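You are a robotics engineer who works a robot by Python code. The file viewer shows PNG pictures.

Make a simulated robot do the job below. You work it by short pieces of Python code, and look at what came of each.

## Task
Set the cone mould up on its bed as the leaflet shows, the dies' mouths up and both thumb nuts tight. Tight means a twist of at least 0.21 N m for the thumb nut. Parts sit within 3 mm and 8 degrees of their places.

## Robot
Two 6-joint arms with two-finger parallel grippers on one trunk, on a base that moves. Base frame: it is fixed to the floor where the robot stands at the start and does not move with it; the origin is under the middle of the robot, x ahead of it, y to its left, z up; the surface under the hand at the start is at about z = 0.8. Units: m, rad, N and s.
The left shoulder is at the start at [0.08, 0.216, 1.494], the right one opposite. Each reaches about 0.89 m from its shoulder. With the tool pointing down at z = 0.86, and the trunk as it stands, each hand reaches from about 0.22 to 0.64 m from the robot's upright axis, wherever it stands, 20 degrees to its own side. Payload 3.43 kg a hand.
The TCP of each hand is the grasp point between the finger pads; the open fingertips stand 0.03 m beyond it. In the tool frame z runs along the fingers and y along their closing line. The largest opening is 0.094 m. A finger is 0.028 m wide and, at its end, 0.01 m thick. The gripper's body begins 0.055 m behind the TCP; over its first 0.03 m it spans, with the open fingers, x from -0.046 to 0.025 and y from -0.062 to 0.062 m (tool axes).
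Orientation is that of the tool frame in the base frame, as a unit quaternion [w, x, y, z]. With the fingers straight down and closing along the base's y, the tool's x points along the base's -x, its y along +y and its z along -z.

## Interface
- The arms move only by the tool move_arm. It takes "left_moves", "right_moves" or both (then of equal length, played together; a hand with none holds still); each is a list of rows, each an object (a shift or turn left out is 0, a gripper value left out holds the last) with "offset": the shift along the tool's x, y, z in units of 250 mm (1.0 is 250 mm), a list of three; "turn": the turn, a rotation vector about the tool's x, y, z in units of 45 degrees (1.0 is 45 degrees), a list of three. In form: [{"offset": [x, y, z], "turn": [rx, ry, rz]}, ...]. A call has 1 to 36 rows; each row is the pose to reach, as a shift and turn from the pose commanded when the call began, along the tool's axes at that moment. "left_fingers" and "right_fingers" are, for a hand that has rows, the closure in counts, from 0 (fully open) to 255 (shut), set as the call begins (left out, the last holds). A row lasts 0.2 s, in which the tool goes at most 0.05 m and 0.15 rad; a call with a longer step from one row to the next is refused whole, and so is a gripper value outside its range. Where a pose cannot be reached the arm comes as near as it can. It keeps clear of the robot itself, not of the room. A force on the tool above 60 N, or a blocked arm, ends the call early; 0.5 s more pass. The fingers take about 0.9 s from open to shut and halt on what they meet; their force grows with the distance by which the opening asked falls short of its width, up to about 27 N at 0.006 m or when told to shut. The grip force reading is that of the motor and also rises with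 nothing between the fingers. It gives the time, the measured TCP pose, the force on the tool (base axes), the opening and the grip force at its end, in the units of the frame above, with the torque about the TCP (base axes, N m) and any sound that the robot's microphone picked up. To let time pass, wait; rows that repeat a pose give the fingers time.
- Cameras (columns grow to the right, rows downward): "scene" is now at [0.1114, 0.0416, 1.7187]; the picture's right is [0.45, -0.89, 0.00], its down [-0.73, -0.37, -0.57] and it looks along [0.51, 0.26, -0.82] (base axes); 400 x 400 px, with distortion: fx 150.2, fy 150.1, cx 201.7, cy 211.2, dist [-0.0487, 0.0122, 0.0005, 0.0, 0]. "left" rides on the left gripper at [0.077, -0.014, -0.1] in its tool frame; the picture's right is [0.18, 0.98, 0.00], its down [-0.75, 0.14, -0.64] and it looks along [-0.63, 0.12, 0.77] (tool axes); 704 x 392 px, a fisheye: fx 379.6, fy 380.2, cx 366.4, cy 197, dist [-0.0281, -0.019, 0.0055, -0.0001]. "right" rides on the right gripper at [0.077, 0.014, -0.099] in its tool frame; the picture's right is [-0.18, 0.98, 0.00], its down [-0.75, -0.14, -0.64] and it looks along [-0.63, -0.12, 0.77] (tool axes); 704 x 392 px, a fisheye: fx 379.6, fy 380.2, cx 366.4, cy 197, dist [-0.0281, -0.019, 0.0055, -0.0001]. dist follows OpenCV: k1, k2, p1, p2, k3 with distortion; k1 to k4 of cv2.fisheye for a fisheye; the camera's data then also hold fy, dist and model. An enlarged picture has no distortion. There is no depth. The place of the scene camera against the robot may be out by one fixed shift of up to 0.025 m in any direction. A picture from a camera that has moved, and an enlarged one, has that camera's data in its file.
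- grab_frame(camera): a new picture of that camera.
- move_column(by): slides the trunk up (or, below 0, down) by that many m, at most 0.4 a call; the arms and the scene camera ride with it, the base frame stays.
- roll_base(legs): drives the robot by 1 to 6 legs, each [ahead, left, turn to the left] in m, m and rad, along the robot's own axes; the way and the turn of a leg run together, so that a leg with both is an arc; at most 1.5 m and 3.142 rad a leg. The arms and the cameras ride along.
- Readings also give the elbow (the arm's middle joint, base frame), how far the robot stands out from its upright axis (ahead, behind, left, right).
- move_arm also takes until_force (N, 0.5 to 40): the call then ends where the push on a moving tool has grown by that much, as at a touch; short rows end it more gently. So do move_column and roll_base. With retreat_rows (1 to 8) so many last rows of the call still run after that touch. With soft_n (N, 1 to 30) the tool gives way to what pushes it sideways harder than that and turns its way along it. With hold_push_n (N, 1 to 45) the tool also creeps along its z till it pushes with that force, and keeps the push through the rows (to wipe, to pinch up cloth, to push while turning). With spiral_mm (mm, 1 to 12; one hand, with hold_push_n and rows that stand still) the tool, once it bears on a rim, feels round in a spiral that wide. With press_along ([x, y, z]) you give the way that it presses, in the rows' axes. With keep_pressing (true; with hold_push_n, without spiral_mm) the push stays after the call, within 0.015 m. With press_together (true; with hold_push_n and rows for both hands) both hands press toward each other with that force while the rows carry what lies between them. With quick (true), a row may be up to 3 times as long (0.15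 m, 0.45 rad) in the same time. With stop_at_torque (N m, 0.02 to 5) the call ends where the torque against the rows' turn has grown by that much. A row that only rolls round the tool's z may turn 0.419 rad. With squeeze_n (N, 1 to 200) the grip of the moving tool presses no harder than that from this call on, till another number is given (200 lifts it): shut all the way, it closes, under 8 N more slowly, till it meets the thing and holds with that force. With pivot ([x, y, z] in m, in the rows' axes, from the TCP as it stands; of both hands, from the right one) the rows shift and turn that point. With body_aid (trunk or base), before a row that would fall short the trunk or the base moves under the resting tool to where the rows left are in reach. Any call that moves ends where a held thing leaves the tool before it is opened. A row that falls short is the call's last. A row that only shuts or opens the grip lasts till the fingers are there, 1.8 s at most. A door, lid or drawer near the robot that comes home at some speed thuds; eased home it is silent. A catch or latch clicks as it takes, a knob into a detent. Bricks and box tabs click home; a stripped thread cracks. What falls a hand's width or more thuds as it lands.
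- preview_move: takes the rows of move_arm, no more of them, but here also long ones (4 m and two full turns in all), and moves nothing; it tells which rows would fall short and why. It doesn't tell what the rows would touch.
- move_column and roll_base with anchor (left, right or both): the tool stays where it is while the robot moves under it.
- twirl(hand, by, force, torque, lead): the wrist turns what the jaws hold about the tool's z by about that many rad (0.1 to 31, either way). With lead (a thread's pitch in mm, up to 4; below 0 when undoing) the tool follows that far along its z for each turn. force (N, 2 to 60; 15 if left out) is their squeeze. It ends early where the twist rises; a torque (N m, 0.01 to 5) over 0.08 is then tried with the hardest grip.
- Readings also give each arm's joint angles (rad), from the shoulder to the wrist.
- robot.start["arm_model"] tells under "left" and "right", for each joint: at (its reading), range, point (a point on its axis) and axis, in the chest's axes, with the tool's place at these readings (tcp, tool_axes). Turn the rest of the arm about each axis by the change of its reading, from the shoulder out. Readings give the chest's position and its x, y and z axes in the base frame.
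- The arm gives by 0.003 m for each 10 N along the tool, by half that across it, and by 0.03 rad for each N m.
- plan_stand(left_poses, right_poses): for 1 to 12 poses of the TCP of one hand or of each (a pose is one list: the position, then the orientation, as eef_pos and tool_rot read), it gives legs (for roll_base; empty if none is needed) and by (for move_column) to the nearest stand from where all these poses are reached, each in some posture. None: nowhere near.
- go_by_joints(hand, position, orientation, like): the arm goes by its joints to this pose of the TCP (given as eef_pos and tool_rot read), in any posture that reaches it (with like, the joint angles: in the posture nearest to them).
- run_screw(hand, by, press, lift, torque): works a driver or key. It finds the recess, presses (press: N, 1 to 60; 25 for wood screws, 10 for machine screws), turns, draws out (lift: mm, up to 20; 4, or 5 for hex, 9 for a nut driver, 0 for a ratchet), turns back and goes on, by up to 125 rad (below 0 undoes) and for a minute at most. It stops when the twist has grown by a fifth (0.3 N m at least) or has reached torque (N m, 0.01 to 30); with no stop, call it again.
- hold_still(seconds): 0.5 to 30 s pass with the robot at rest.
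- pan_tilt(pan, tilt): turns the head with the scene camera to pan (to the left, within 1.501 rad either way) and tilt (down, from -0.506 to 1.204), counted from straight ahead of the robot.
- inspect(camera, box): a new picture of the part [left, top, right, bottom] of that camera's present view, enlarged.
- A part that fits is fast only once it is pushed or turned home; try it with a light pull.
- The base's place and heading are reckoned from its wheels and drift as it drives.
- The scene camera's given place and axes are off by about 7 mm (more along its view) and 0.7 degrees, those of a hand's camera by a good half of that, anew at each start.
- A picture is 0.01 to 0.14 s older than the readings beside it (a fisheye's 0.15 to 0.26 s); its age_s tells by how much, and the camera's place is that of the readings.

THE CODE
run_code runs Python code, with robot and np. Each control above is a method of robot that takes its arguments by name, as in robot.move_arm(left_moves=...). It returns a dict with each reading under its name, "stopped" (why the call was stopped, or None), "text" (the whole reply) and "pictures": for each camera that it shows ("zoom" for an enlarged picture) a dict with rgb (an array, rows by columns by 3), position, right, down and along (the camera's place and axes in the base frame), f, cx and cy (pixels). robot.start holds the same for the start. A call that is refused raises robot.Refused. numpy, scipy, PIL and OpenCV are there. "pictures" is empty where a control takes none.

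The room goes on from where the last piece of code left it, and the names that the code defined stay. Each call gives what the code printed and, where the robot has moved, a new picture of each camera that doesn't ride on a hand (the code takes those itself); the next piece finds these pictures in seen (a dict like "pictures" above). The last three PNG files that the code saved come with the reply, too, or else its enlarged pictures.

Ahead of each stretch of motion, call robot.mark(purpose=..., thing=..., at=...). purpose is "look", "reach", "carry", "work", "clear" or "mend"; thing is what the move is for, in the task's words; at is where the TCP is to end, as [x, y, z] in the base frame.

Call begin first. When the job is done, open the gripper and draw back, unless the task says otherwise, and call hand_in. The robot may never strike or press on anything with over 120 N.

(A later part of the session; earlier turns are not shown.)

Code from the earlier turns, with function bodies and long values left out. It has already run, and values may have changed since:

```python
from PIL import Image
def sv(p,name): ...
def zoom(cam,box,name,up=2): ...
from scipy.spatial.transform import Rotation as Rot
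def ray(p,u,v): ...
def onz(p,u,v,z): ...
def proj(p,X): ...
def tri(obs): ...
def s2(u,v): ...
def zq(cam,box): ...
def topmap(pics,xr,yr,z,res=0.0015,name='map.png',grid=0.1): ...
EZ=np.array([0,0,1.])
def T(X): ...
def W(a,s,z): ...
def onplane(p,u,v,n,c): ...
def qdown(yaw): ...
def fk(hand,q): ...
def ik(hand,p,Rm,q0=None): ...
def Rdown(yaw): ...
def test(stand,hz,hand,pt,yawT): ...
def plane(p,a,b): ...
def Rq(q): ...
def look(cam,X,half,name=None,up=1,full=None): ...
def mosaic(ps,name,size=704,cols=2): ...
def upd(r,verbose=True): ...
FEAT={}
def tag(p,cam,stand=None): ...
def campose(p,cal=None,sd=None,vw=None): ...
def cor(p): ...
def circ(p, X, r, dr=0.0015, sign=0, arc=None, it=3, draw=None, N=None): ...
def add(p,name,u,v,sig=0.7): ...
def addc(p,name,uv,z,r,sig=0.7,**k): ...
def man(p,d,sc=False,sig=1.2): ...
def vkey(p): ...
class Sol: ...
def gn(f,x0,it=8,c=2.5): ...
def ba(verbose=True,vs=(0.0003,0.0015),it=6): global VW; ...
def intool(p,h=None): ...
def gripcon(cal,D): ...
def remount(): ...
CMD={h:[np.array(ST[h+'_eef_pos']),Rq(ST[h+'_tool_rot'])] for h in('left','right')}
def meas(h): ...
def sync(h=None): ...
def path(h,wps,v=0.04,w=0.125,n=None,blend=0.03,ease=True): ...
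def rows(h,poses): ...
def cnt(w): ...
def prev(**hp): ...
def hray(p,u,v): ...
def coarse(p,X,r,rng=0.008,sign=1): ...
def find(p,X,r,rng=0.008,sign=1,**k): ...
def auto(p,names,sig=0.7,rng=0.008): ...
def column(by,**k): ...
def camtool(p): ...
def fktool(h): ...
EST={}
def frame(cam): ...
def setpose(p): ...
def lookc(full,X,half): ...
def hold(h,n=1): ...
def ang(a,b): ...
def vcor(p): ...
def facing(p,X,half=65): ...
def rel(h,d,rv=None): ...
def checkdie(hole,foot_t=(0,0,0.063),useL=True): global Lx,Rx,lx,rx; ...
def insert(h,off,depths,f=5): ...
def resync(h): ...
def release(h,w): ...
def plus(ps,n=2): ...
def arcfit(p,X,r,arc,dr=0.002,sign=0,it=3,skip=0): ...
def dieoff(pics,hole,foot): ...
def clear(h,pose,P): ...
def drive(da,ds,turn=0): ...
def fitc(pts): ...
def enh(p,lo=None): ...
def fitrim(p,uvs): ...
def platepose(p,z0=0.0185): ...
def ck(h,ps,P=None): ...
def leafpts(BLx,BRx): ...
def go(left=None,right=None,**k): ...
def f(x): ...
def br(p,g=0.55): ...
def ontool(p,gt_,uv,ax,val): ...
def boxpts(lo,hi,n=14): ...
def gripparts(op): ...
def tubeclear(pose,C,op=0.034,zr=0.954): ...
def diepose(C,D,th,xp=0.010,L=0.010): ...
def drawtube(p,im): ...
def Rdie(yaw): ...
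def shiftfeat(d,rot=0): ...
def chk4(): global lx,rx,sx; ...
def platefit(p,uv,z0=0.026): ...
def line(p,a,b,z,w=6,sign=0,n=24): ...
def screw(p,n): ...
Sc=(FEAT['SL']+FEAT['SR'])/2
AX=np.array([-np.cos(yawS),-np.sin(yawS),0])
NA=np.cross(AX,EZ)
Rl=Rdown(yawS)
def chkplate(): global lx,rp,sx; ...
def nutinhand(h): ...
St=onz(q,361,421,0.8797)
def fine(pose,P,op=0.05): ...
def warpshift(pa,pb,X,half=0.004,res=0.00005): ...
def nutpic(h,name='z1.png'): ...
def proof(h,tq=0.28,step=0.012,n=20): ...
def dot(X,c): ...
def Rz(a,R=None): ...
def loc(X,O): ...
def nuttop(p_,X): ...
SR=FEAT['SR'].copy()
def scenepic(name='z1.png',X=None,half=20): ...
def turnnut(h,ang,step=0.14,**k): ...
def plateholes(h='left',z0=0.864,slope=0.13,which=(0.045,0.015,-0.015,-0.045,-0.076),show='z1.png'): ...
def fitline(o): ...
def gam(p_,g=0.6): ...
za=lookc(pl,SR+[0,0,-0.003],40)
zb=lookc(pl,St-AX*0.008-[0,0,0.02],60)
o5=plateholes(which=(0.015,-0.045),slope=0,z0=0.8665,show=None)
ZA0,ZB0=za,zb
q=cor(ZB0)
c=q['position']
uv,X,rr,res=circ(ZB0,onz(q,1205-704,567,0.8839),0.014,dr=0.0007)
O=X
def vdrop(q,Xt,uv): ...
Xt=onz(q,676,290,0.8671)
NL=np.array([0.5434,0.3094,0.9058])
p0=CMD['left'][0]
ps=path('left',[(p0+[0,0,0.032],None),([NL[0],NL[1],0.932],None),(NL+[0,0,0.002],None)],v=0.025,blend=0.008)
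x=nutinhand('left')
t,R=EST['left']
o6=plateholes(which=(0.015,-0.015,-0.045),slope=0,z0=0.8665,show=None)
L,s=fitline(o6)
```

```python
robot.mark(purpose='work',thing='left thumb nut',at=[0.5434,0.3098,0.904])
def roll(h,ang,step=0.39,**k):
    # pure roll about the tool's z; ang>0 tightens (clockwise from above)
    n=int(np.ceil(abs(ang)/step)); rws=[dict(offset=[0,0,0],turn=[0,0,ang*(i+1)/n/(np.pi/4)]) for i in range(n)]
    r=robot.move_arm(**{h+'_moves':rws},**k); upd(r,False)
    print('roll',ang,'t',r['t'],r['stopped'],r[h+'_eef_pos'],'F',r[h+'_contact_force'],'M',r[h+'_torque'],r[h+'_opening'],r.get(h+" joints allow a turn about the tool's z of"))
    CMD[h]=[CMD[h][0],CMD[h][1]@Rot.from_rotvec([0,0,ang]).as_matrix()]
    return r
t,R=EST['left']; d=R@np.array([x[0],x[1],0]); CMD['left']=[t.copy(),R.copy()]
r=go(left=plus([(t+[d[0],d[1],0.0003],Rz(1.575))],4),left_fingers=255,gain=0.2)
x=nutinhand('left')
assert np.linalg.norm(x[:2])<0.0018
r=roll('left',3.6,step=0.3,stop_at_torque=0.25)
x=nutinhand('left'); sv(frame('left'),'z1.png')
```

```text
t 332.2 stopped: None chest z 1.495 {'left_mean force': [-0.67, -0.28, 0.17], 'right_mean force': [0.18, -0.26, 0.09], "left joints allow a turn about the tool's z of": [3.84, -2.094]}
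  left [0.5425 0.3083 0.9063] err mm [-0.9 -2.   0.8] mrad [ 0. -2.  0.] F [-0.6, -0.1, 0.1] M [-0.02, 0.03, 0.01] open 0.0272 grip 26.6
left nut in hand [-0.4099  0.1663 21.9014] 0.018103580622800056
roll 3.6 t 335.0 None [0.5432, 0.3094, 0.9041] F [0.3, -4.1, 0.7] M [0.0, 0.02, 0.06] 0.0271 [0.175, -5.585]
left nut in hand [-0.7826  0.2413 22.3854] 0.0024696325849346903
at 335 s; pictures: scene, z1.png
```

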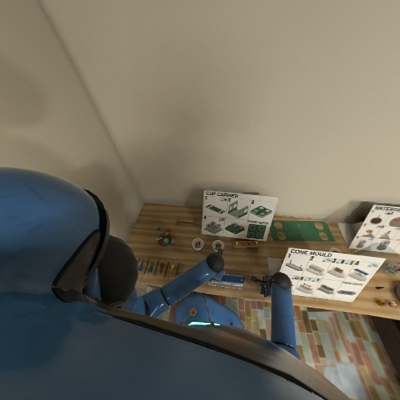

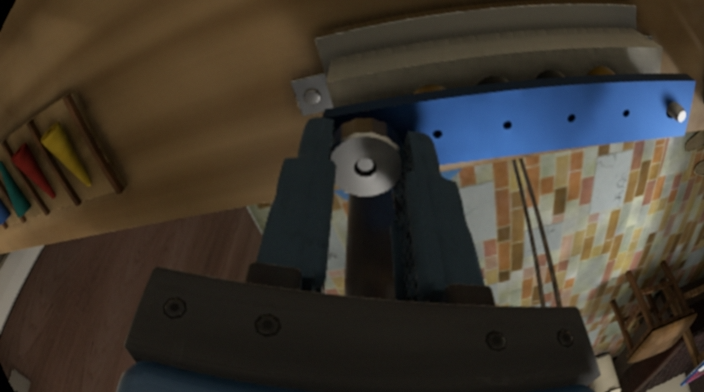

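```python
def regrip(h,back,ztool=0.0220):
    release(h,0.038); r=roll(h,-back)
    x=nutinhand(h); t,R=EST[h]; CMD[h]=[t.copy(),R.copy()]
    assert np.linalg.norm(x[:2])<0.004 and abs(x[2]-ztool)<0.004
    d=R@np.array([x[0]*0.8,x[1]*0.8,(x[2]-ztool)*0.8])
    return go(**{h:plus([rel(h,d)],3),h+'_fingers':255},gain=0.2)
regrip('left',5.4,0.0215)
r=roll('left',5.4,step=0.3,stop_at_torque=0.25)
x=nutinhand('left'); sv(frame('left'),'z1.png'); p=nutpic('left','z2.png')
o6=plateholes(which=(0.045,0.015,-0.015,-0.045),slope=0,z0=0.8665,show=None); L,s=fitline(o6); print(s.x)
```

```text
t 336.2 stopped: None chest z 1.4946 {'left_mean force': [0.42, -1.03, -1.87], 'right_mean force': [0.12, 0.03, 0.67], "left joints allow a turn about the tool's z of": [0.175, -5.585]}
  left [0.542  0.3104 0.9055] err mm [-1.2  0.5 -0.2] mrad [ 3.  4. -3.] F [-0.9, -0.7, 0.0] M [0.0, -0.01, 0.02] open 0.0382 grip 0.1
roll -5.4 t 339.5 None [0.5415, 0.3106, 0.9059] F [0.4, -0.9, 0.7] M [0.01, 0.0, -0.01] 0.0382 [5.585, -0.349]
left nut in hand [ 0.5931 -0.1672 24.646 ] 0.01860355581523917
t 340.3 stopped: None chest z 1.4946 {'left_mean force': [0.39, -0.01, 0.1], 'right_mean force': [-0.04, -0.22, 0.37], "left joints allow a turn about the tool's z of": [5.585, -0.349]}
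  left [0.5427 0.3106 0.9038] err mm [-1.  -0.   0.1] mrad [ 1. -0.  1.] F [0.1, 1.0, 0.2] M [0.03, -0.04, 0.0] open 0.0279 grip 26.6
roll 5.4 t 344.5 None [0.5404, 0.3095, 0.9027] F [-0.4, -4.0, 0.0] M [-0.01, 0.01, 0.06] 0.0271 [0.175, -5.585]
left nut in hand [-0.0241  0.2395 22.0453] 0.002947439111113462
[0.5422 0.3102 0.9023] [-0.0035  0.0016 -2.026 ]
0.045 r 2.03 0.061 on axis [45.98 -0.   -9.55] at d [ 45.   -11.77 -28.04]
0.015 r 2.13 0.063 on axis [17.76  0.   -2.85] at d [ 15.    -6.42 -12.41]
-0.015 r 1.83 0.244 on axis [-18.84  -0.   -10.33] at d [-15.     4.36  -3.43]
-0.045 r 2.26 0.162 on axis [-53.88   0.   -18.98] at d [-45.     6.78  -7.54]
[ 0.5579  0.2377  0.879  -0.0396  0.0462]
at 345 s; pictures: scene, z1.png, z2.png
```

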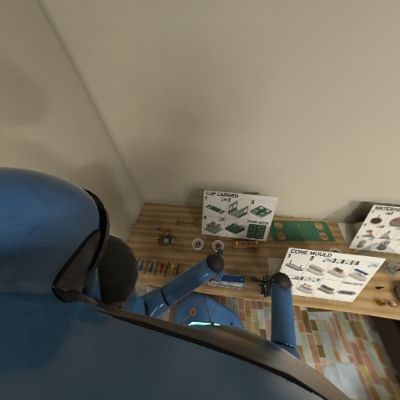

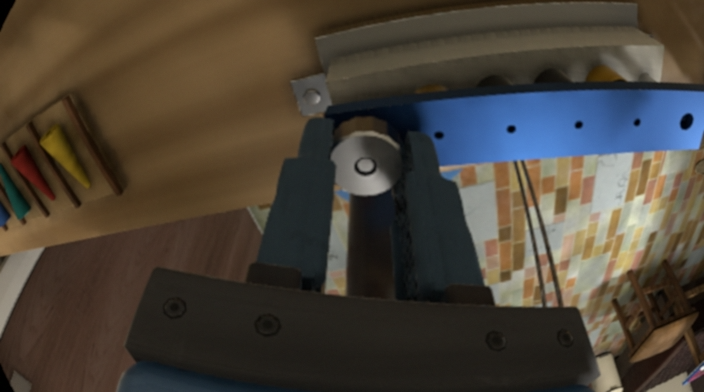

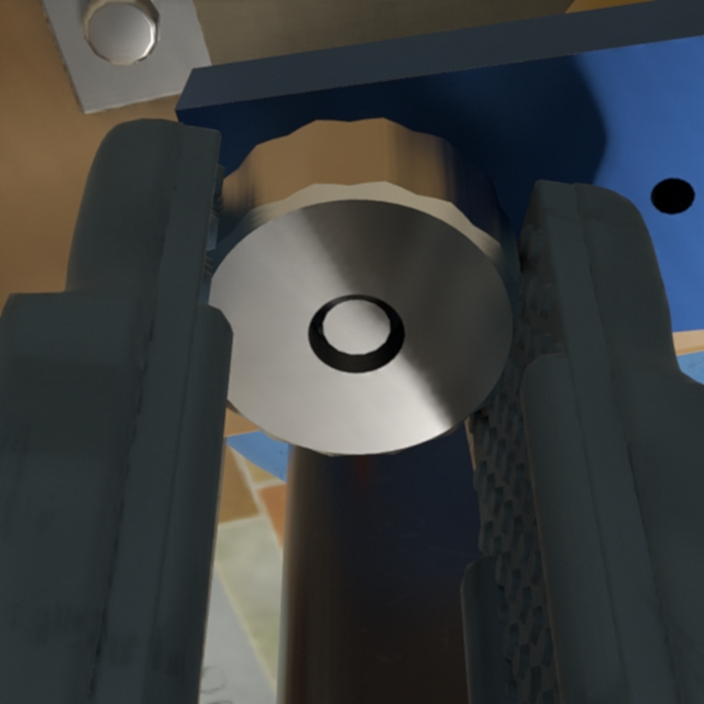

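```python
robot.mark(purpose='mend',thing='left thumb nut',at=[0.5434,0.3098,0.904])
r=roll('left',-3.6,step=0.3)
r=robot.hold_still(seconds=0.5); upd(r,False)
sv(frame('left'),'z1.png')
pl=frame('left'); za=lookc(pl,SR,45); z=scenepic('z2.png'); sv(za,'z3.png')
```

```text
roll -3.6 t 347.3 None [0.5429, 0.3093, 0.9033] F [4.9, -0.8, -0.6] M [0.08, -0.23, -0.03] 0.027 [3.84, -2.094]
at 348 s; pictures: scene, z1.png, z2.png, z3.png
```

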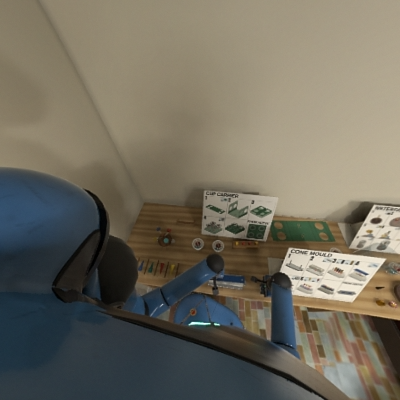

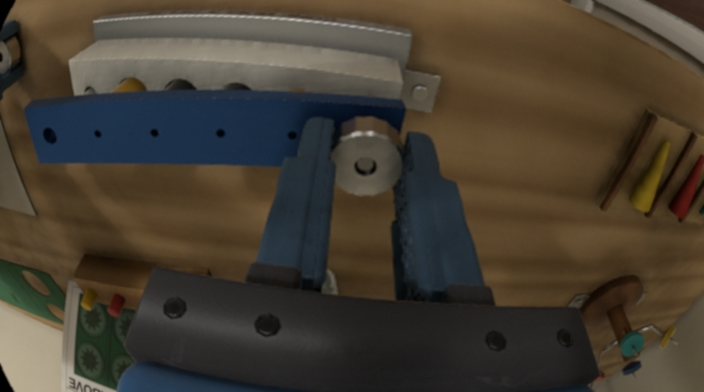

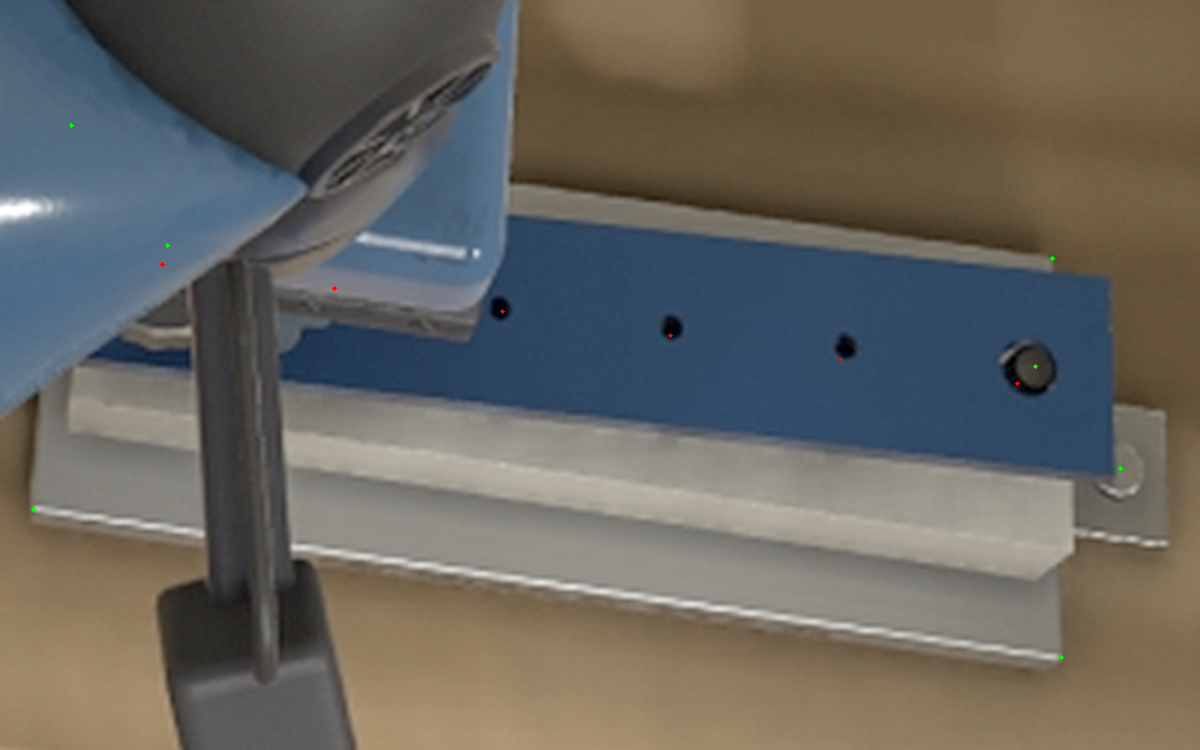

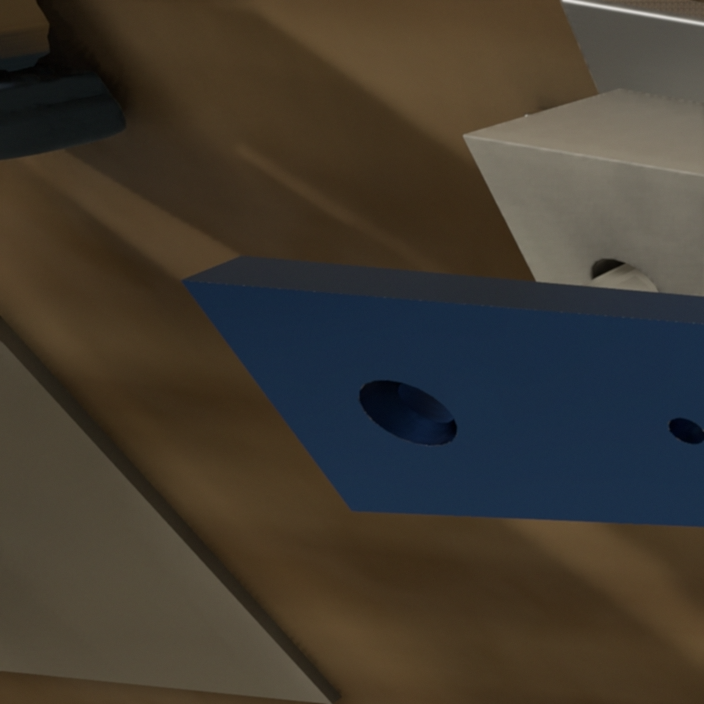

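```python
r=roll('left',-1.9,step=0.32)
release('left',0.045); resync('left'); p0=CMD['left'][0]
PP=Sc+AX*0.0135+NA*0.002; PP[2]=0.911
robot.mark(purpose='mend',thing='plate',at=[PP[0],PP[1],0.898])
ps=path('left',[(p0+[0,0,0.026],Rz(2.3)),([PP[0],PP[1],0.930],Rz(np.pi/2)),(PP,None)],v=0.025,blend=0.008)
r=go(left=plus(ps,1))
resync('left'); print(loc(CMD['left'][0],Sc))
offs=[(0,0),(0,0),(0.5,0),(1.5,0),(2.5,0.8),(3,1.2),(3.2,0),(3.2,-0.6),(2.5,0),(2,0),(2,0)]
r=go(left=[rel('left',-AX*a*1e-3+NA*b*1e-3) for a,b in offs],hold_push_n=14,gain=0)
z=scenepic(); pl=frame('left'); sv(pl,'z2.png'); print(EST['left'][0])
za=lookc(pl,SR+[0,0,-0.003],40); zb=lookc(pl,St-AX*0.008-[0,0,0.02],60); mosaic([gam(za),gam(zb)],'z3.png')
```

```text
roll -1.9 t 349.4 None [0.5428, 0.3111, 0.9034] F [1.1, -1.8, 0.1] M [0.02, 0.05, -0.04] 0.027 [5.76, -0.175]
t 350.6 stopped: None chest z 1.4947 {'left_mean force': [0.7, -0.5, 0.35], 'right_mean force': [-0.04, 0.26, 0.44], "left joints allow a turn about the tool's z of": [5.76, -0.175]}
  left [0.5426 0.3116 0.903 ] err mm [-0.9  1.  -0.7] mrad [ 0. -5. -2.] F [0.4, 0.0, -0.4] M [-0.03, -0.01, -0.01] open 0.045 grip 0.1
t 354.6 stopped: None chest z 1.4947 {"left joints allow a turn about the tool's z of": [4.014, -1.92]}
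  left [0.5516 0.2501 0.9103] err mm [-0.8  2.1 -0.7] mrad [ 4.  2. -2.] F [-0.5, -0.2, -0.7] M [0.02, 0.0, 0.0] open 0.045 grip 0.1
[14.53  0.82 30.81]
t 357.1 stopped: None chest z 1.4947 {"left joints allow a turn about the tool's z of": [4.014, -1.92]}
  left [0.5497 0.2486 0.9015] err mm [-1.6  1.7 -9. ] mrad [-7. -8.  4.] F [-3.3, 6.8, 14.8] M [-0.23, -0.11, 0.07] open 0.0436 grip 0.1
[0.5506 0.2481 0.9009]
at 357 s; pictures: scene, z1.png, z2.png, z3.png
```

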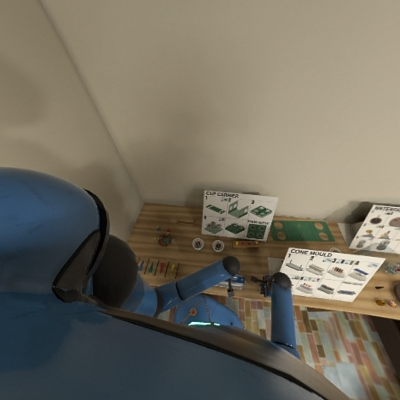

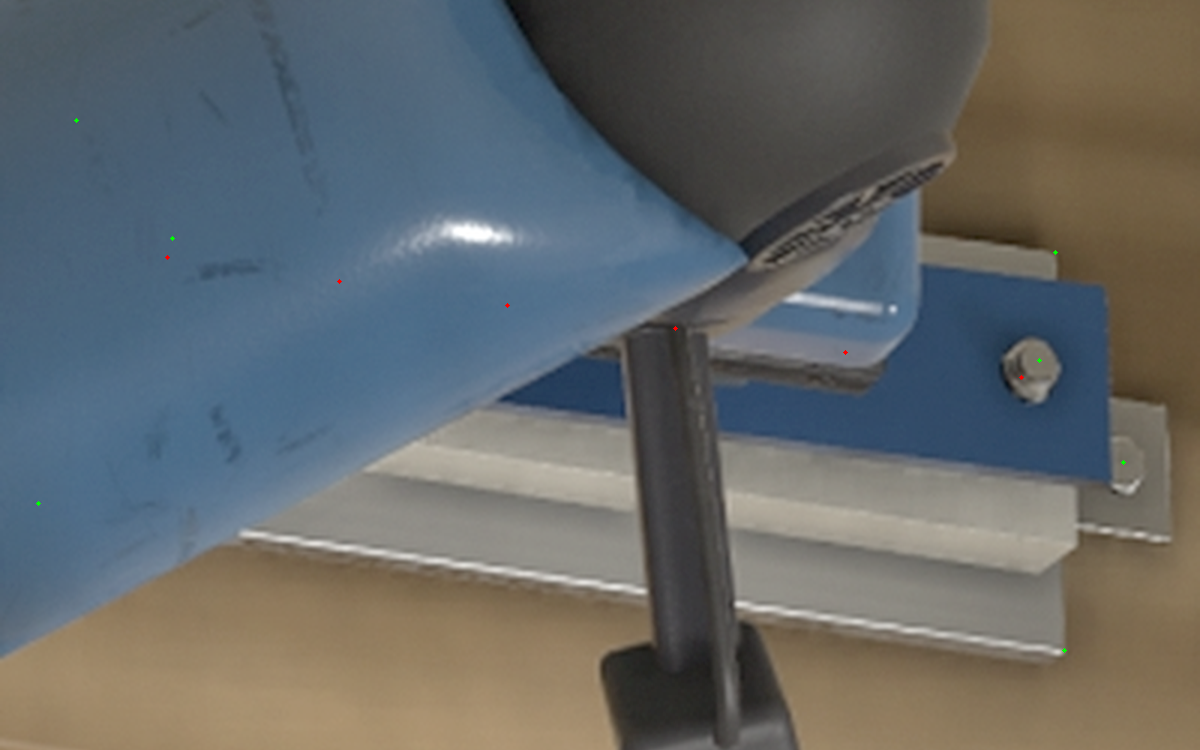

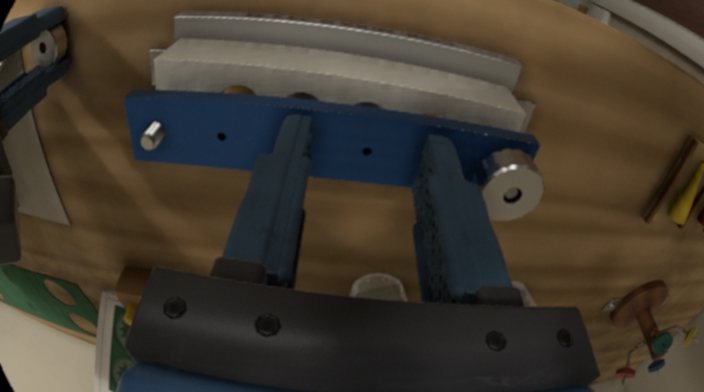

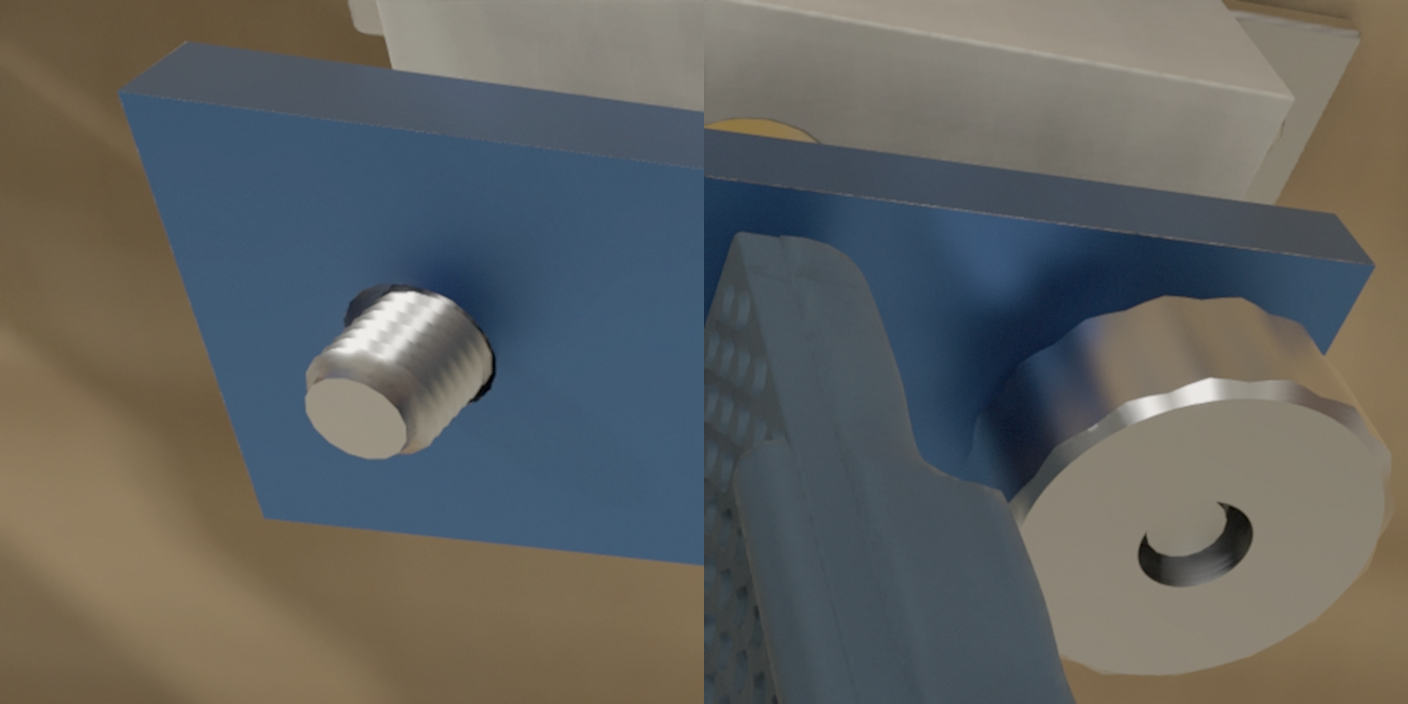

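```python
F0=frame('left'); keep=EST['left']
for zz,pts in ((0.9041,((437,133.5),(507,125),(571.3,118.3),(626.3,113.3))),(0.9023,((438.5,135),(511,129),(578.5,124.7),(637,122.3)))):
    EST['left']=(np.array([0.5422,0.3102,zz]),Rot.from_rotvec([-0.0035,0.0016,-2.026]).as_matrix()@Rl)
    q=cor(setpose(dict(F0))); o=[(d,q['position'],onz(q,u,v,0.87)) for d,(u,v) in zip((0.045,0.015,-0.015,-0.045),pts)]
    print([loc(c+(X1-c)*((Sc-c)@NA)/((X1-c)@NA),Sc).tolist() for d,c,X1 in o])
EST['left']=keep
r=robot.hold_still(seconds=0.5); upd(r)
pl=frame('left'); za=lookc(pl,SR+[0,0,-0.003],40); mosaic([gam(ZA0),gam(za)],'z3.png')
```

```text
[[46.63, -0.0, -9.75], [18.44, 0.0, -4.87], [-8.63, -0.0, -0.35], [-34.63, 0.0, 3.67]]
[[46.22, -0.0, -10.2], [17.84, -0.0, -3.31], [-9.36, 0.0, 3.16], [-35.46, 0.0, 9.37]]
t 357.6 stopped: None
  left [0.5497, 0.2487, 0.9015] T [0.5832 0.1546 0.9015] F [-2.3, 6.1, 14.2] M [-0.25, -0.11, 0.05] open 0.0441 grip 0.0
  right [0.5591, 0.0287, 0.8326] T [ 0.5562 -0.064   0.8326] F [0.1, -0.1, 0.7] M [0.01, 0.03, -0.03] open 0.027 grip 26.8
at 358 s; pictures: scene, z3.png
```

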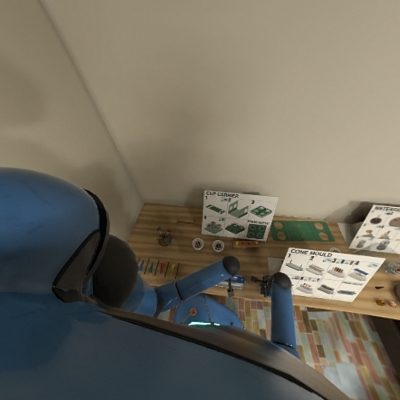

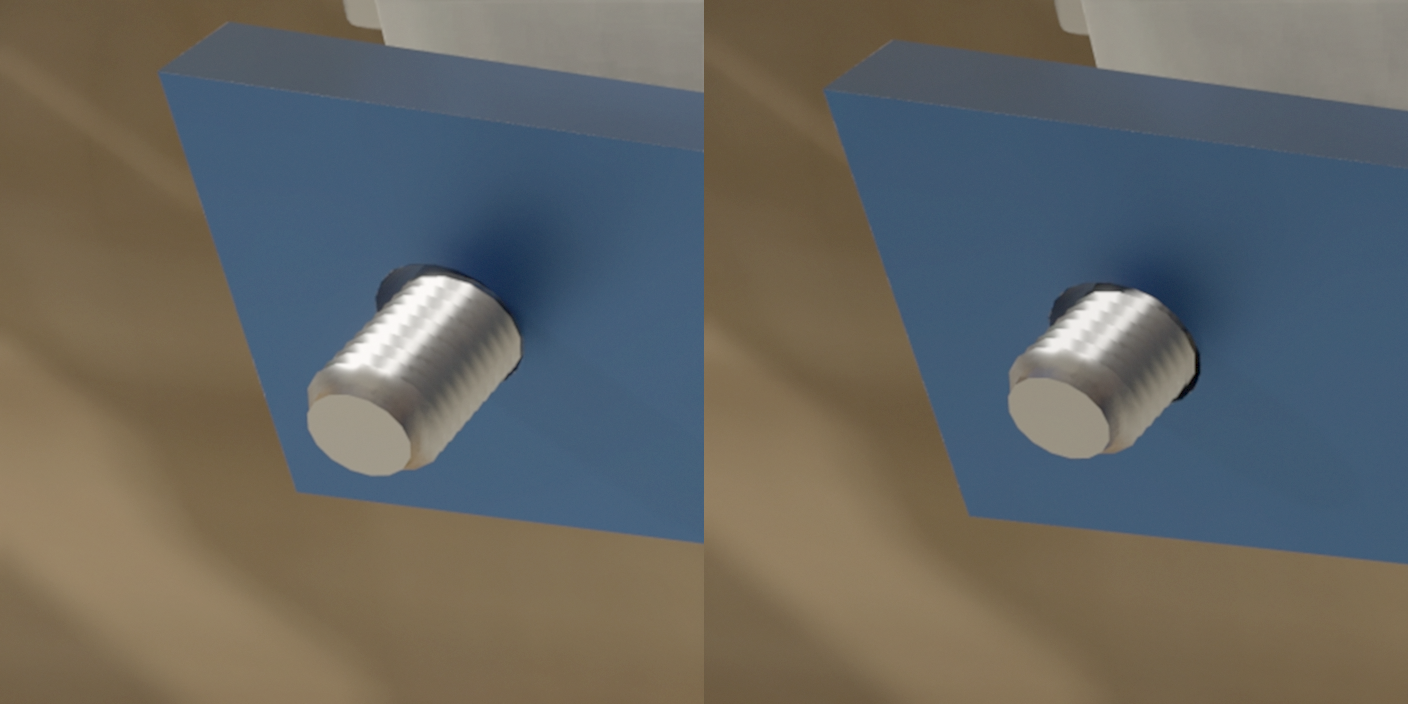

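```python
NL=np.array([0.5432,0.3100,0.9045])
robot.mark(purpose='mend',thing='left thumb nut',at=NL.tolist())
resync('left'); p0=CMD['left'][0]
CMD['left'][0]=p0+np.array([0.001,-0.002,-0.004])
ps=path('left',[(p0+[0,0,0.030],Rz(1.4)),([NL[0],NL[1],0.932],Rz(1.1)),(NL+[0,0,0.002],Rz(0.95))],v=0.025,blend=0.008)
r=go(left=ps)
r=roll('left',2.9)
r=go(left=hold('left',1),gain=0)
x=nutinhand('left'); t,R=EST['left']; print(t+R@x); CMD['left']=[t.copy(),R.copy()]
assert np.linalg.norm(x[:2])<0.005
d=R@np.array([x[0]*0.9,x[1]*0.9,(x[2]-0.0225)*0.9])
r=go(left=plus([rel('left',d)],4),left_fingers=255,gain=0.2)
r=roll('left',-3.5,step=0.3)
release('left',0.045)
o6=plateholes(which=(0.015,-0.015,-0.045),slope=0,z0=0.8665,show=None); L,s=fitline(o6); print(s.x); pl=frame('left'); sv(pl,'z1.png'); za=lookc(pl,SR,45); p=nutpic('left','z2.png'); mosaic([za,p],'z2.png')
```

```text
t 359.7 stopped: None chest z 1.4944 {"left joints allow a turn about the tool's z of": [3.142, -2.618]}
  left [0.5435 0.3095 0.9076] err mm [ 0.3 -0.5  1.1] mrad [ 9. 10.  2.] F [-0.6, 0.3, 0.8] M [-0.01, -0.01, 0.01] open 0.0452 grip 0.0
roll 2.9 t 361.6 None [0.5462, 0.3122, 0.9053] F [0.2, -0.7, 0.2] M [-0.01, 0.02, -0.03] 0.0452 [0.349, -5.585]
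t 361.9 stopped: None chest z 1.4944 {'left_mean force': [0.06, -0.34, -0.02], 'right_mean force': [0.0, 0.14, 0.42], "left joints allow a turn about the tool's z of": [0.349, -5.585]}
  left [0.5461 0.3123 0.9054] err mm [ 2.8  2.5 -1.4] mrad [-0. -1.  0.] F [0.1, 0.2, 0.7] M [-0.02, -0.01, -0.01] open 0.0452 grip 0.1
left nut in hand [-1.7346  2.2479 24.0689] 0.0014440889310870716
[0.5428 0.3104 0.8812]
t 363.2 stopped: None chest z 1.4944 {'left_mean force': [0.12, 1.96, -0.12], 'right_mean force': [0.04, -0.62, 0.38], "left joints allow a turn about the tool's z of": [0.349, -5.585]}
  left [0.5409 0.3102 0.9038] err mm [-2.1 -0.4 -0.1] mrad [ 4. -1.  0.] F [-0.6, 3.8, -0.9] M [0.08, -0.01, -0.01] open 0.0273 grip 27.1
roll -3.5 t 366.0 None [0.5445, 0.3096, 0.9046] F [6.6, 4.7, 0.7] M [-0.14, -0.25, -0.05] 0.0274 [3.84, -2.094]
t 367.9 stopped: None chest z 1.4944 {'left_mean force': [-0.35, -0.09, 0.43], 'right_mean force': [0.0, -0.02, 0.28], "left joints allow a turn about the tool's z of": [3.84, -2.094]}
  left [0.5446 0.3097 0.9044] err mm [ 2.  -0.8  0.5] mrad [-1. -2.  8.] F [-0.1, 0.3, -0.3] M [-0.02, 0.04, -0.02] open 0.045 grip 0.2
0.015 r 2.01 0.019 on axis [ 14.24   0.   -12.97] at d [ 15.    -1.28 -10.88]
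-0.015 r 2.01 0.02 on axis [-15.64   0.   -12.87] at d [-15.    -0.67 -11.78]
-0.045 r 2.0 0.019 on axis [-45.58   0.   -12.79] at d [-45.    -0.43 -12.08]
[ 0.5528  0.2334  0.8661  0.0019 -0.0062]
[0.5442 0.3097 0.9035] [ 0.0005 -0.0023  1.5581]
at 368 s; pictures: scene, z1.png, z2.png
```

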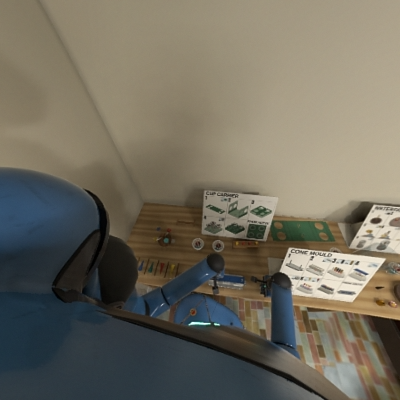

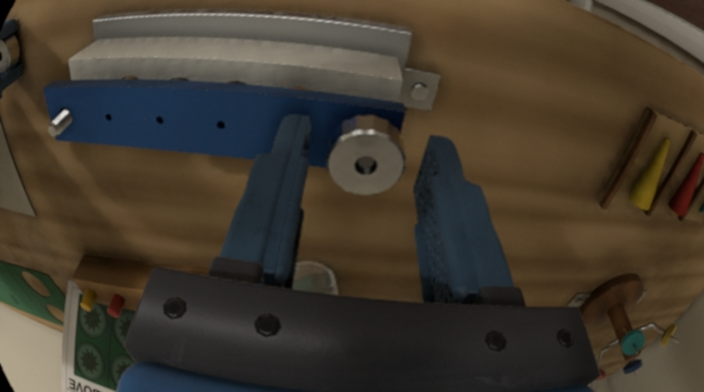

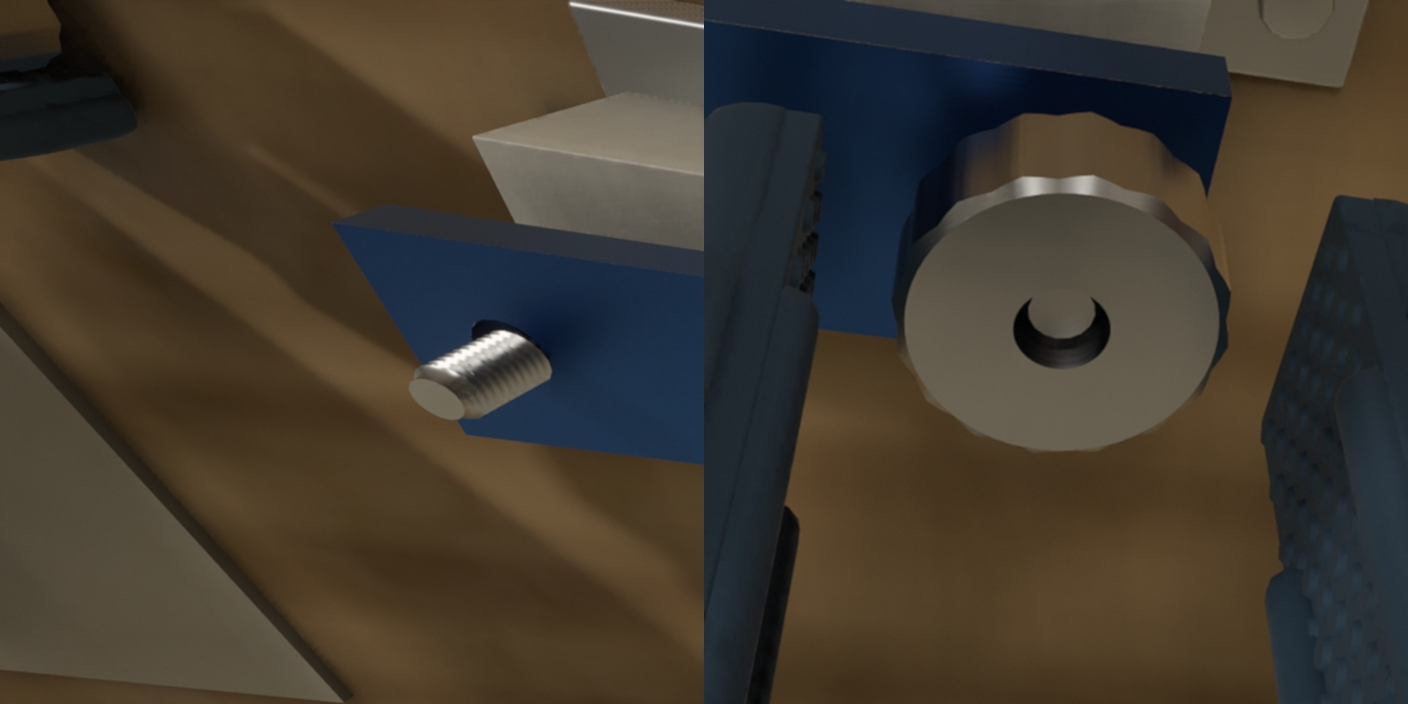

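```python
resync('left'); p0=CMD['left'][0]; PK=np.array([0.56,0.42,0.965])
ps=path('left',[(p0+[0,0,0.04],None),(PK,Rz(1.45))],blend=0.015)
print(ck('left',ps))
robot.mark(purpose='clear',thing='left thumb nut',at=PK.tolist())
r=go(left=ps)
xr=nutinhand('right'); resync('right'); p0=CMD['right'][0]
HV=SR-Rl@np.array([xr[0],xr[1],0]); HV[2]=0.8797+0.0336+0.045
robot.mark(purpose='carry',thing='right thumb nut',at=[HV[0],HV[1],0.905])
ps=path('right',[(p0+[0,0,0.06],None),(p0+[0,0.02,0.125],None),(HV,Rl)],blend=0.02)
r=go(right=plus(ps,2))
xr=nutinhand('right'); pr=frame('right'); print(EST['right'][0]); sv(pr,'z1.png'); za=lookc(pr,SR,50); pl=frame('left'); print(proj(cor(pl),SR)); zb=lookc(pl,SR+[0,0,0.025],50); mosaic([gam(za),gam(zb)],'z2.png')
```

```text
every row is in reach
t 369.6 stopped: None chest z 1.4944 {"left joints allow a turn about the tool's z of": [3.142, -2.618]}
  left [0.5587 0.4171 0.9672] err mm [-1.3 -2.9  2.2] mrad [ 6.  4. -5.] F [1.0, -0.4, -0.2] M [0.01, 0.01, -0.06] open 0.045 grip 0.1
right nut in hand [ 0.7994 -0.3281 16.6549] 0.0007223771284789286
t 371.9 stopped: None chest z 1.4944 {'left_mean force': [0.26, 0.04, 0.32], 'right_mean force': [0.05, -0.21, -0.49], "right joints allow a turn about the tool's z of": [1.047, -4.712]}
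  right [0.5621 0.1569 0.9565] err mm [-0.8 -1.6 -1.8] mrad [-0. -0.  2.] F [0.3, -0.3, -1.5] M [0.0, -0.02, 0.0] open 0.027 grip 26.7
right nut in hand [ 0.8779 -0.3064 16.5435] 0.0002940244990473975
[0.5622 0.1567 0.9558]
[[14.9426 81.4038]]
at 372 s; pictures: scene, z1.png, z2.png
```

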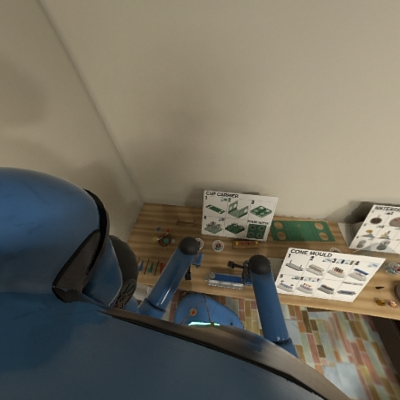

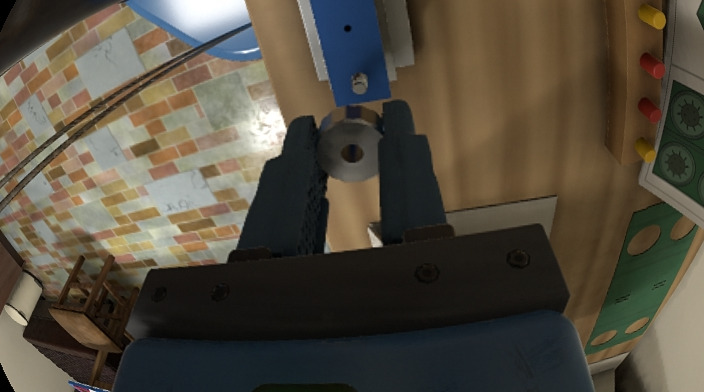

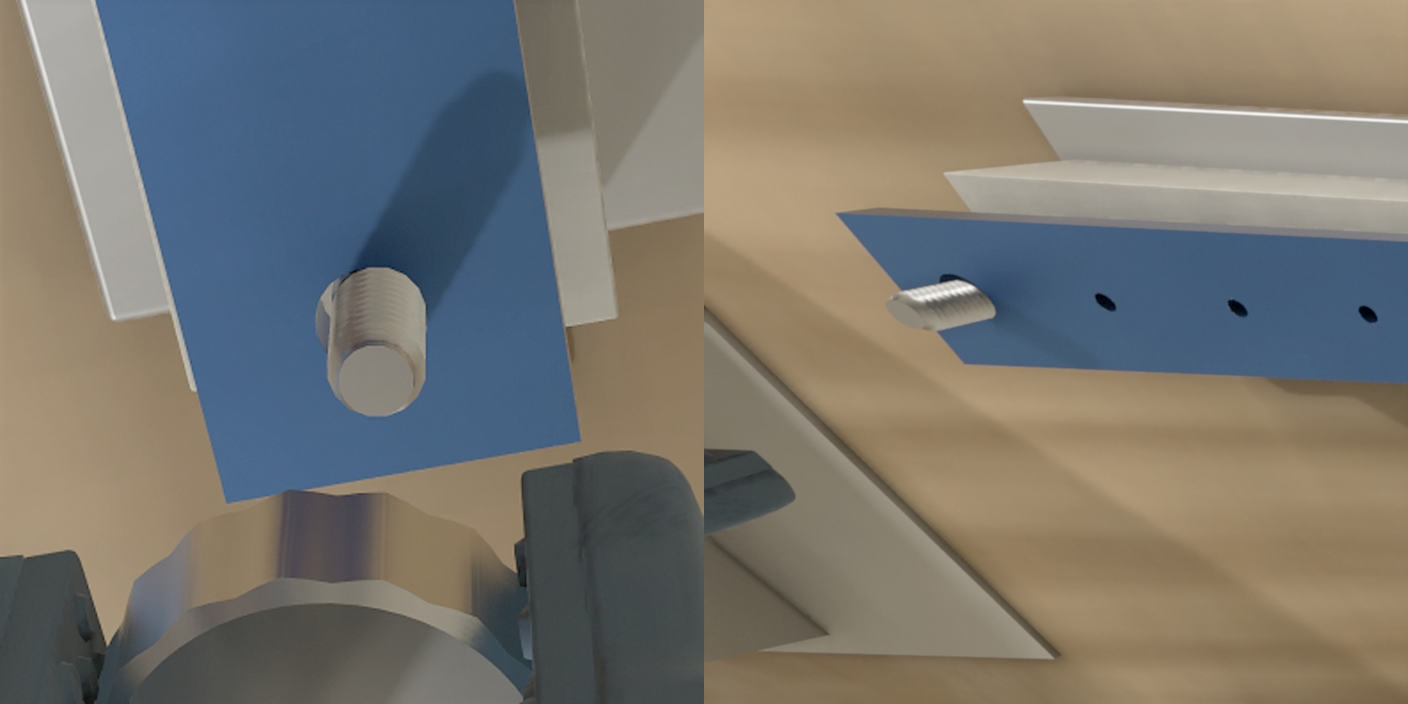

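```python
q=cor(za); c=q['position']
uv,XS,rr,res=circ(za,onz(q,376,380,0.8797),0.003,dr=0.0004); print('stud',loc(XS,Sc),rr,res)
zh=lookc(pr,FEAT['D3']*[1,1,0]+[0,0,0.866],28); uv,XH,rr,res=find(zh,FEAT['D3']*[1,1,0]+[0,0,0.8657],0.002,rng=0.005,sign=1); print('D3',loc(XH,Sc),rr,res)
A,B=onz(q,227,502,0.8657),onz(q,581,440,0.8657); print(loc(A,Sc),loc(B,Sc),np.linalg.norm(A-B))
t,R=EST['right']; print('nut',loc(t+R@xr,Sc)); OFF3=XS-XH; print(OFF3)
PIN1=lookc(pr,(FEAT['N1']+FEAT['N2'])/2-[0,0,0.01],82); sv(PIN1,'z1.png')
ps_=frame('scene'); PINS=lookc(ps_,(FEAT['N1']+FEAT['N2'])/2-[0,0,0.01],13); mosaic([gam(PIN1,0.8),gam(PINS,0.8)],'z1.png')
```

```text
stud [-76.99   1.2   -0.  ] 0.003035288321437572 0.044344156981701924
D3 [-46.71   0.42 -14.  ] 0.002031374298998028 0.01953181080520936
[-91.79 -15.59 -14.  ] [-91.76  16.45 -14.  ] 0.0320403798401691
nut [-77.5   -0.88  59.54]
[ 0.0049 -0.0299  0.014 ]
at 372 s; pictures: z1.png
```

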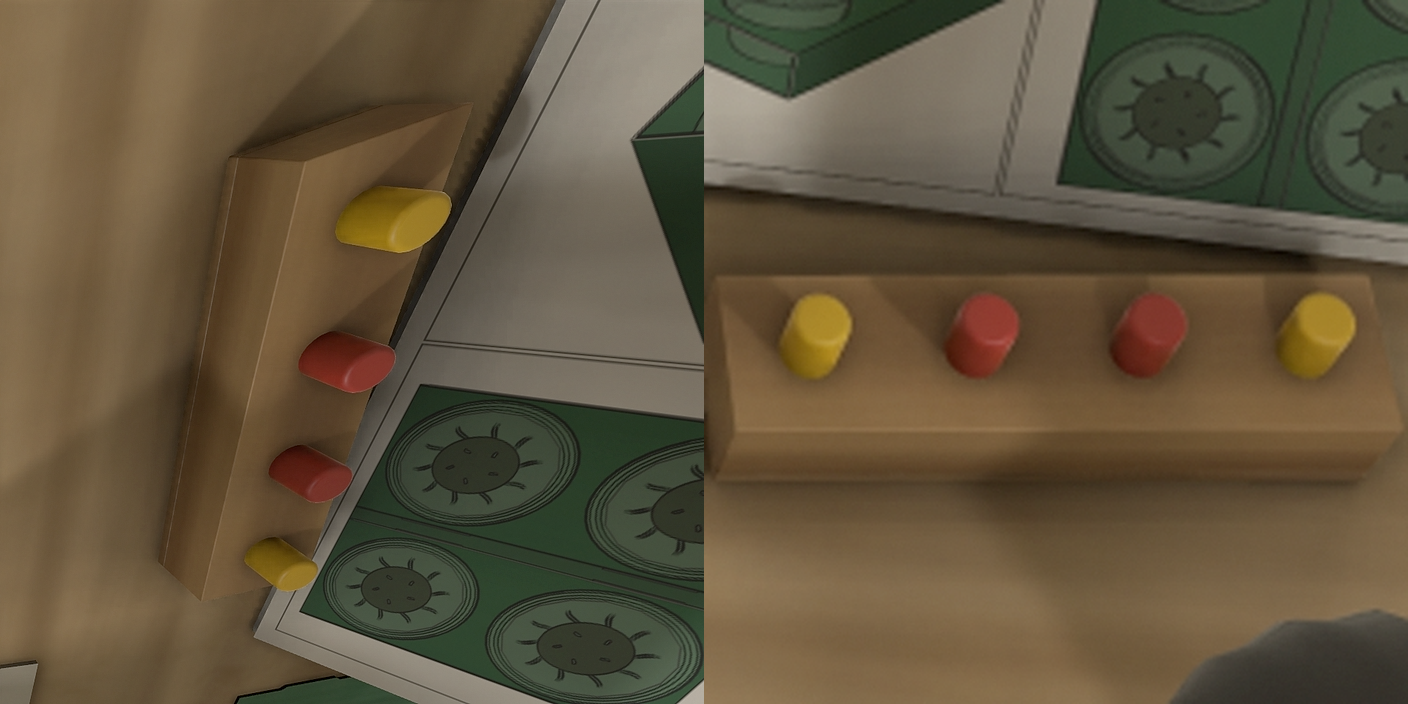

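```python
def holes2(h,ds,z0=0.8657,show=None,half=32):
    F_=frame(h); out=[]; ims=[]
    for d in ds:
        X=Sc+AX*(d-0.001); X[2]=z0; p_=lookc(F_,X,half); uv,X1,rr,res=find(p_,X,0.002,rng=0.005,sign=1); out.append(X1); c=cor(p_)['position']; ims.append(p_['dbg']); print('  hole',d,loc(X1,Sc),round(rr*1e3,3),round(res,3))
    if len(ds)>1:
        k=abs(ds[0]-ds[-1])/np.linalg.norm(out[0]-out[-1]); print('  scale',k,'z',(c+(out[0]-c)*k)[2])
        out=[c+(X-c)*k for X in out]
    if show: mosaic(ims,show,size=400)
    return out
t,R=EST['right']; CMD['right']=[t.copy(),R.copy()]; d=XS-(t+R@xr); d[2]=-0.0385
r=go(right=plus(path('right',[(t+d,Rl)],v=0.015),3))
H=holes2('right',(-0.045,-0.015),show='z1.png'); t,R=EST['right']; off=t+R@xr-(H[0]+OFF3); print('nut top - stud top',loc(off,np.zeros(3)))
sv(frame('right'),'z2.png')
```

```text
t 373.5 stopped: None chest z 1.4944 {'left_mean force': [0.13, -0.16, -0.13], 'right_mean force': [-0.21, 0.02, -0.66], "right joints allow a turn about the tool's z of": [1.047, -4.712]}
  right [0.5647 0.1607 0.9186] err mm [0.5 3.2 1.3] mrad [-0. -0.  2.] F [0.0, 0.3, -1.1] M [0.02, -0.02, 0.0] open 0.027 grip 26.9
  hole -0.045 [-46.3    0.16 -14.  ] 2.024 0.019
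  hole -0.015 [-16.05   0.21 -14.  ] 2.172 0.095
  scale 0.9915899066910426 z 0.8670377150052461
nut top - stud top [ 1.14  0.34 21.02]
at 374 s; pictures: scene, z1.png, z2.png
```

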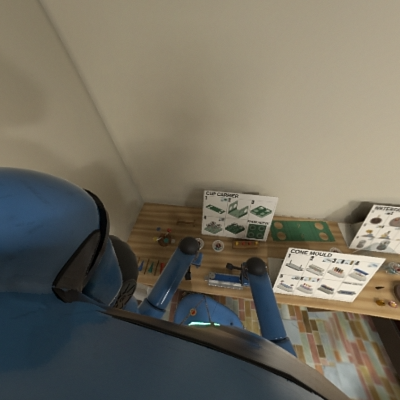

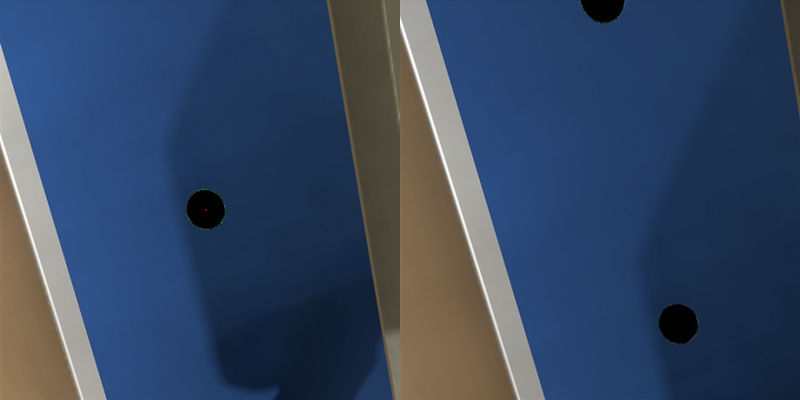

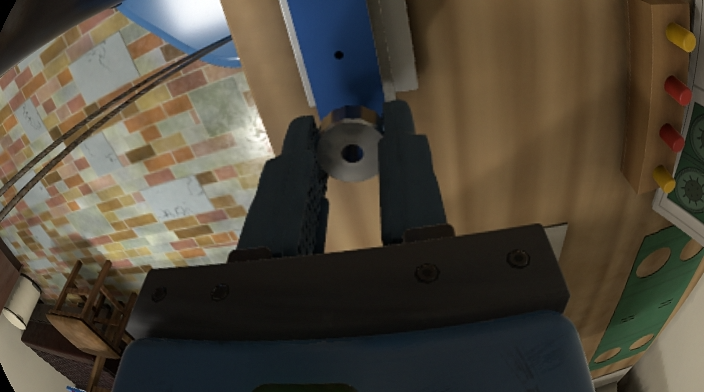

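```python
CMD['right']=[t.copy(),R.copy()]
off=AX*0.0013+NA*0.0004
r=insert('right',off,[1,2,3.5,5,7,9,11,13,14.5,16,17],f=4)
p=nutpic('right'); x=nutinhand('right'); t,R=EST['right']; H=holes2('right',(-0.045,)); print('nut top - stud top',loc(t+R@x-(H[0]+OFF3),np.zeros(3)))
pl=frame('left'); zb=lookc(pl,SR+[0,0,0.01],40); mosaic([p,gam(zb)],'z1.png')
```

```text
t 375.4 stopped: stopped in row 7 (right hand): the force on the tool changed by as much as was asked; the commanded pose now lies on the row's line, as far along as the tool got chest z 1.4944 {"right joints allow a turn about the tool's z of": [1.047, -4.712], 'stopped in row 7 (right hand)': "the force on the tool changed by as much as was asked; the commanded pose now lies on the row's line, as far along as the tool got"}
  right [0.5648 0.1593 0.9129] err mm [ 0.8  1.2 11.3] mrad [2. 0. 1.] F [-1.0, -0.7, 0.3] M [-0.03, 0.0, 0.03] open 0.027 grip 26.9
[0.5645 0.159  0.9126] [-0.0009  0.0003  0.0003]
right nut in hand [ 0.7663 -0.3389 16.7105] 0.0008521010671845401
  hole -0.045 [-46.03   0.27 -14.  ] 2.024 0.019
nut top - stud top [ 0.74  0.57 16.17]
at 375 s; pictures: scene, z1.png
```

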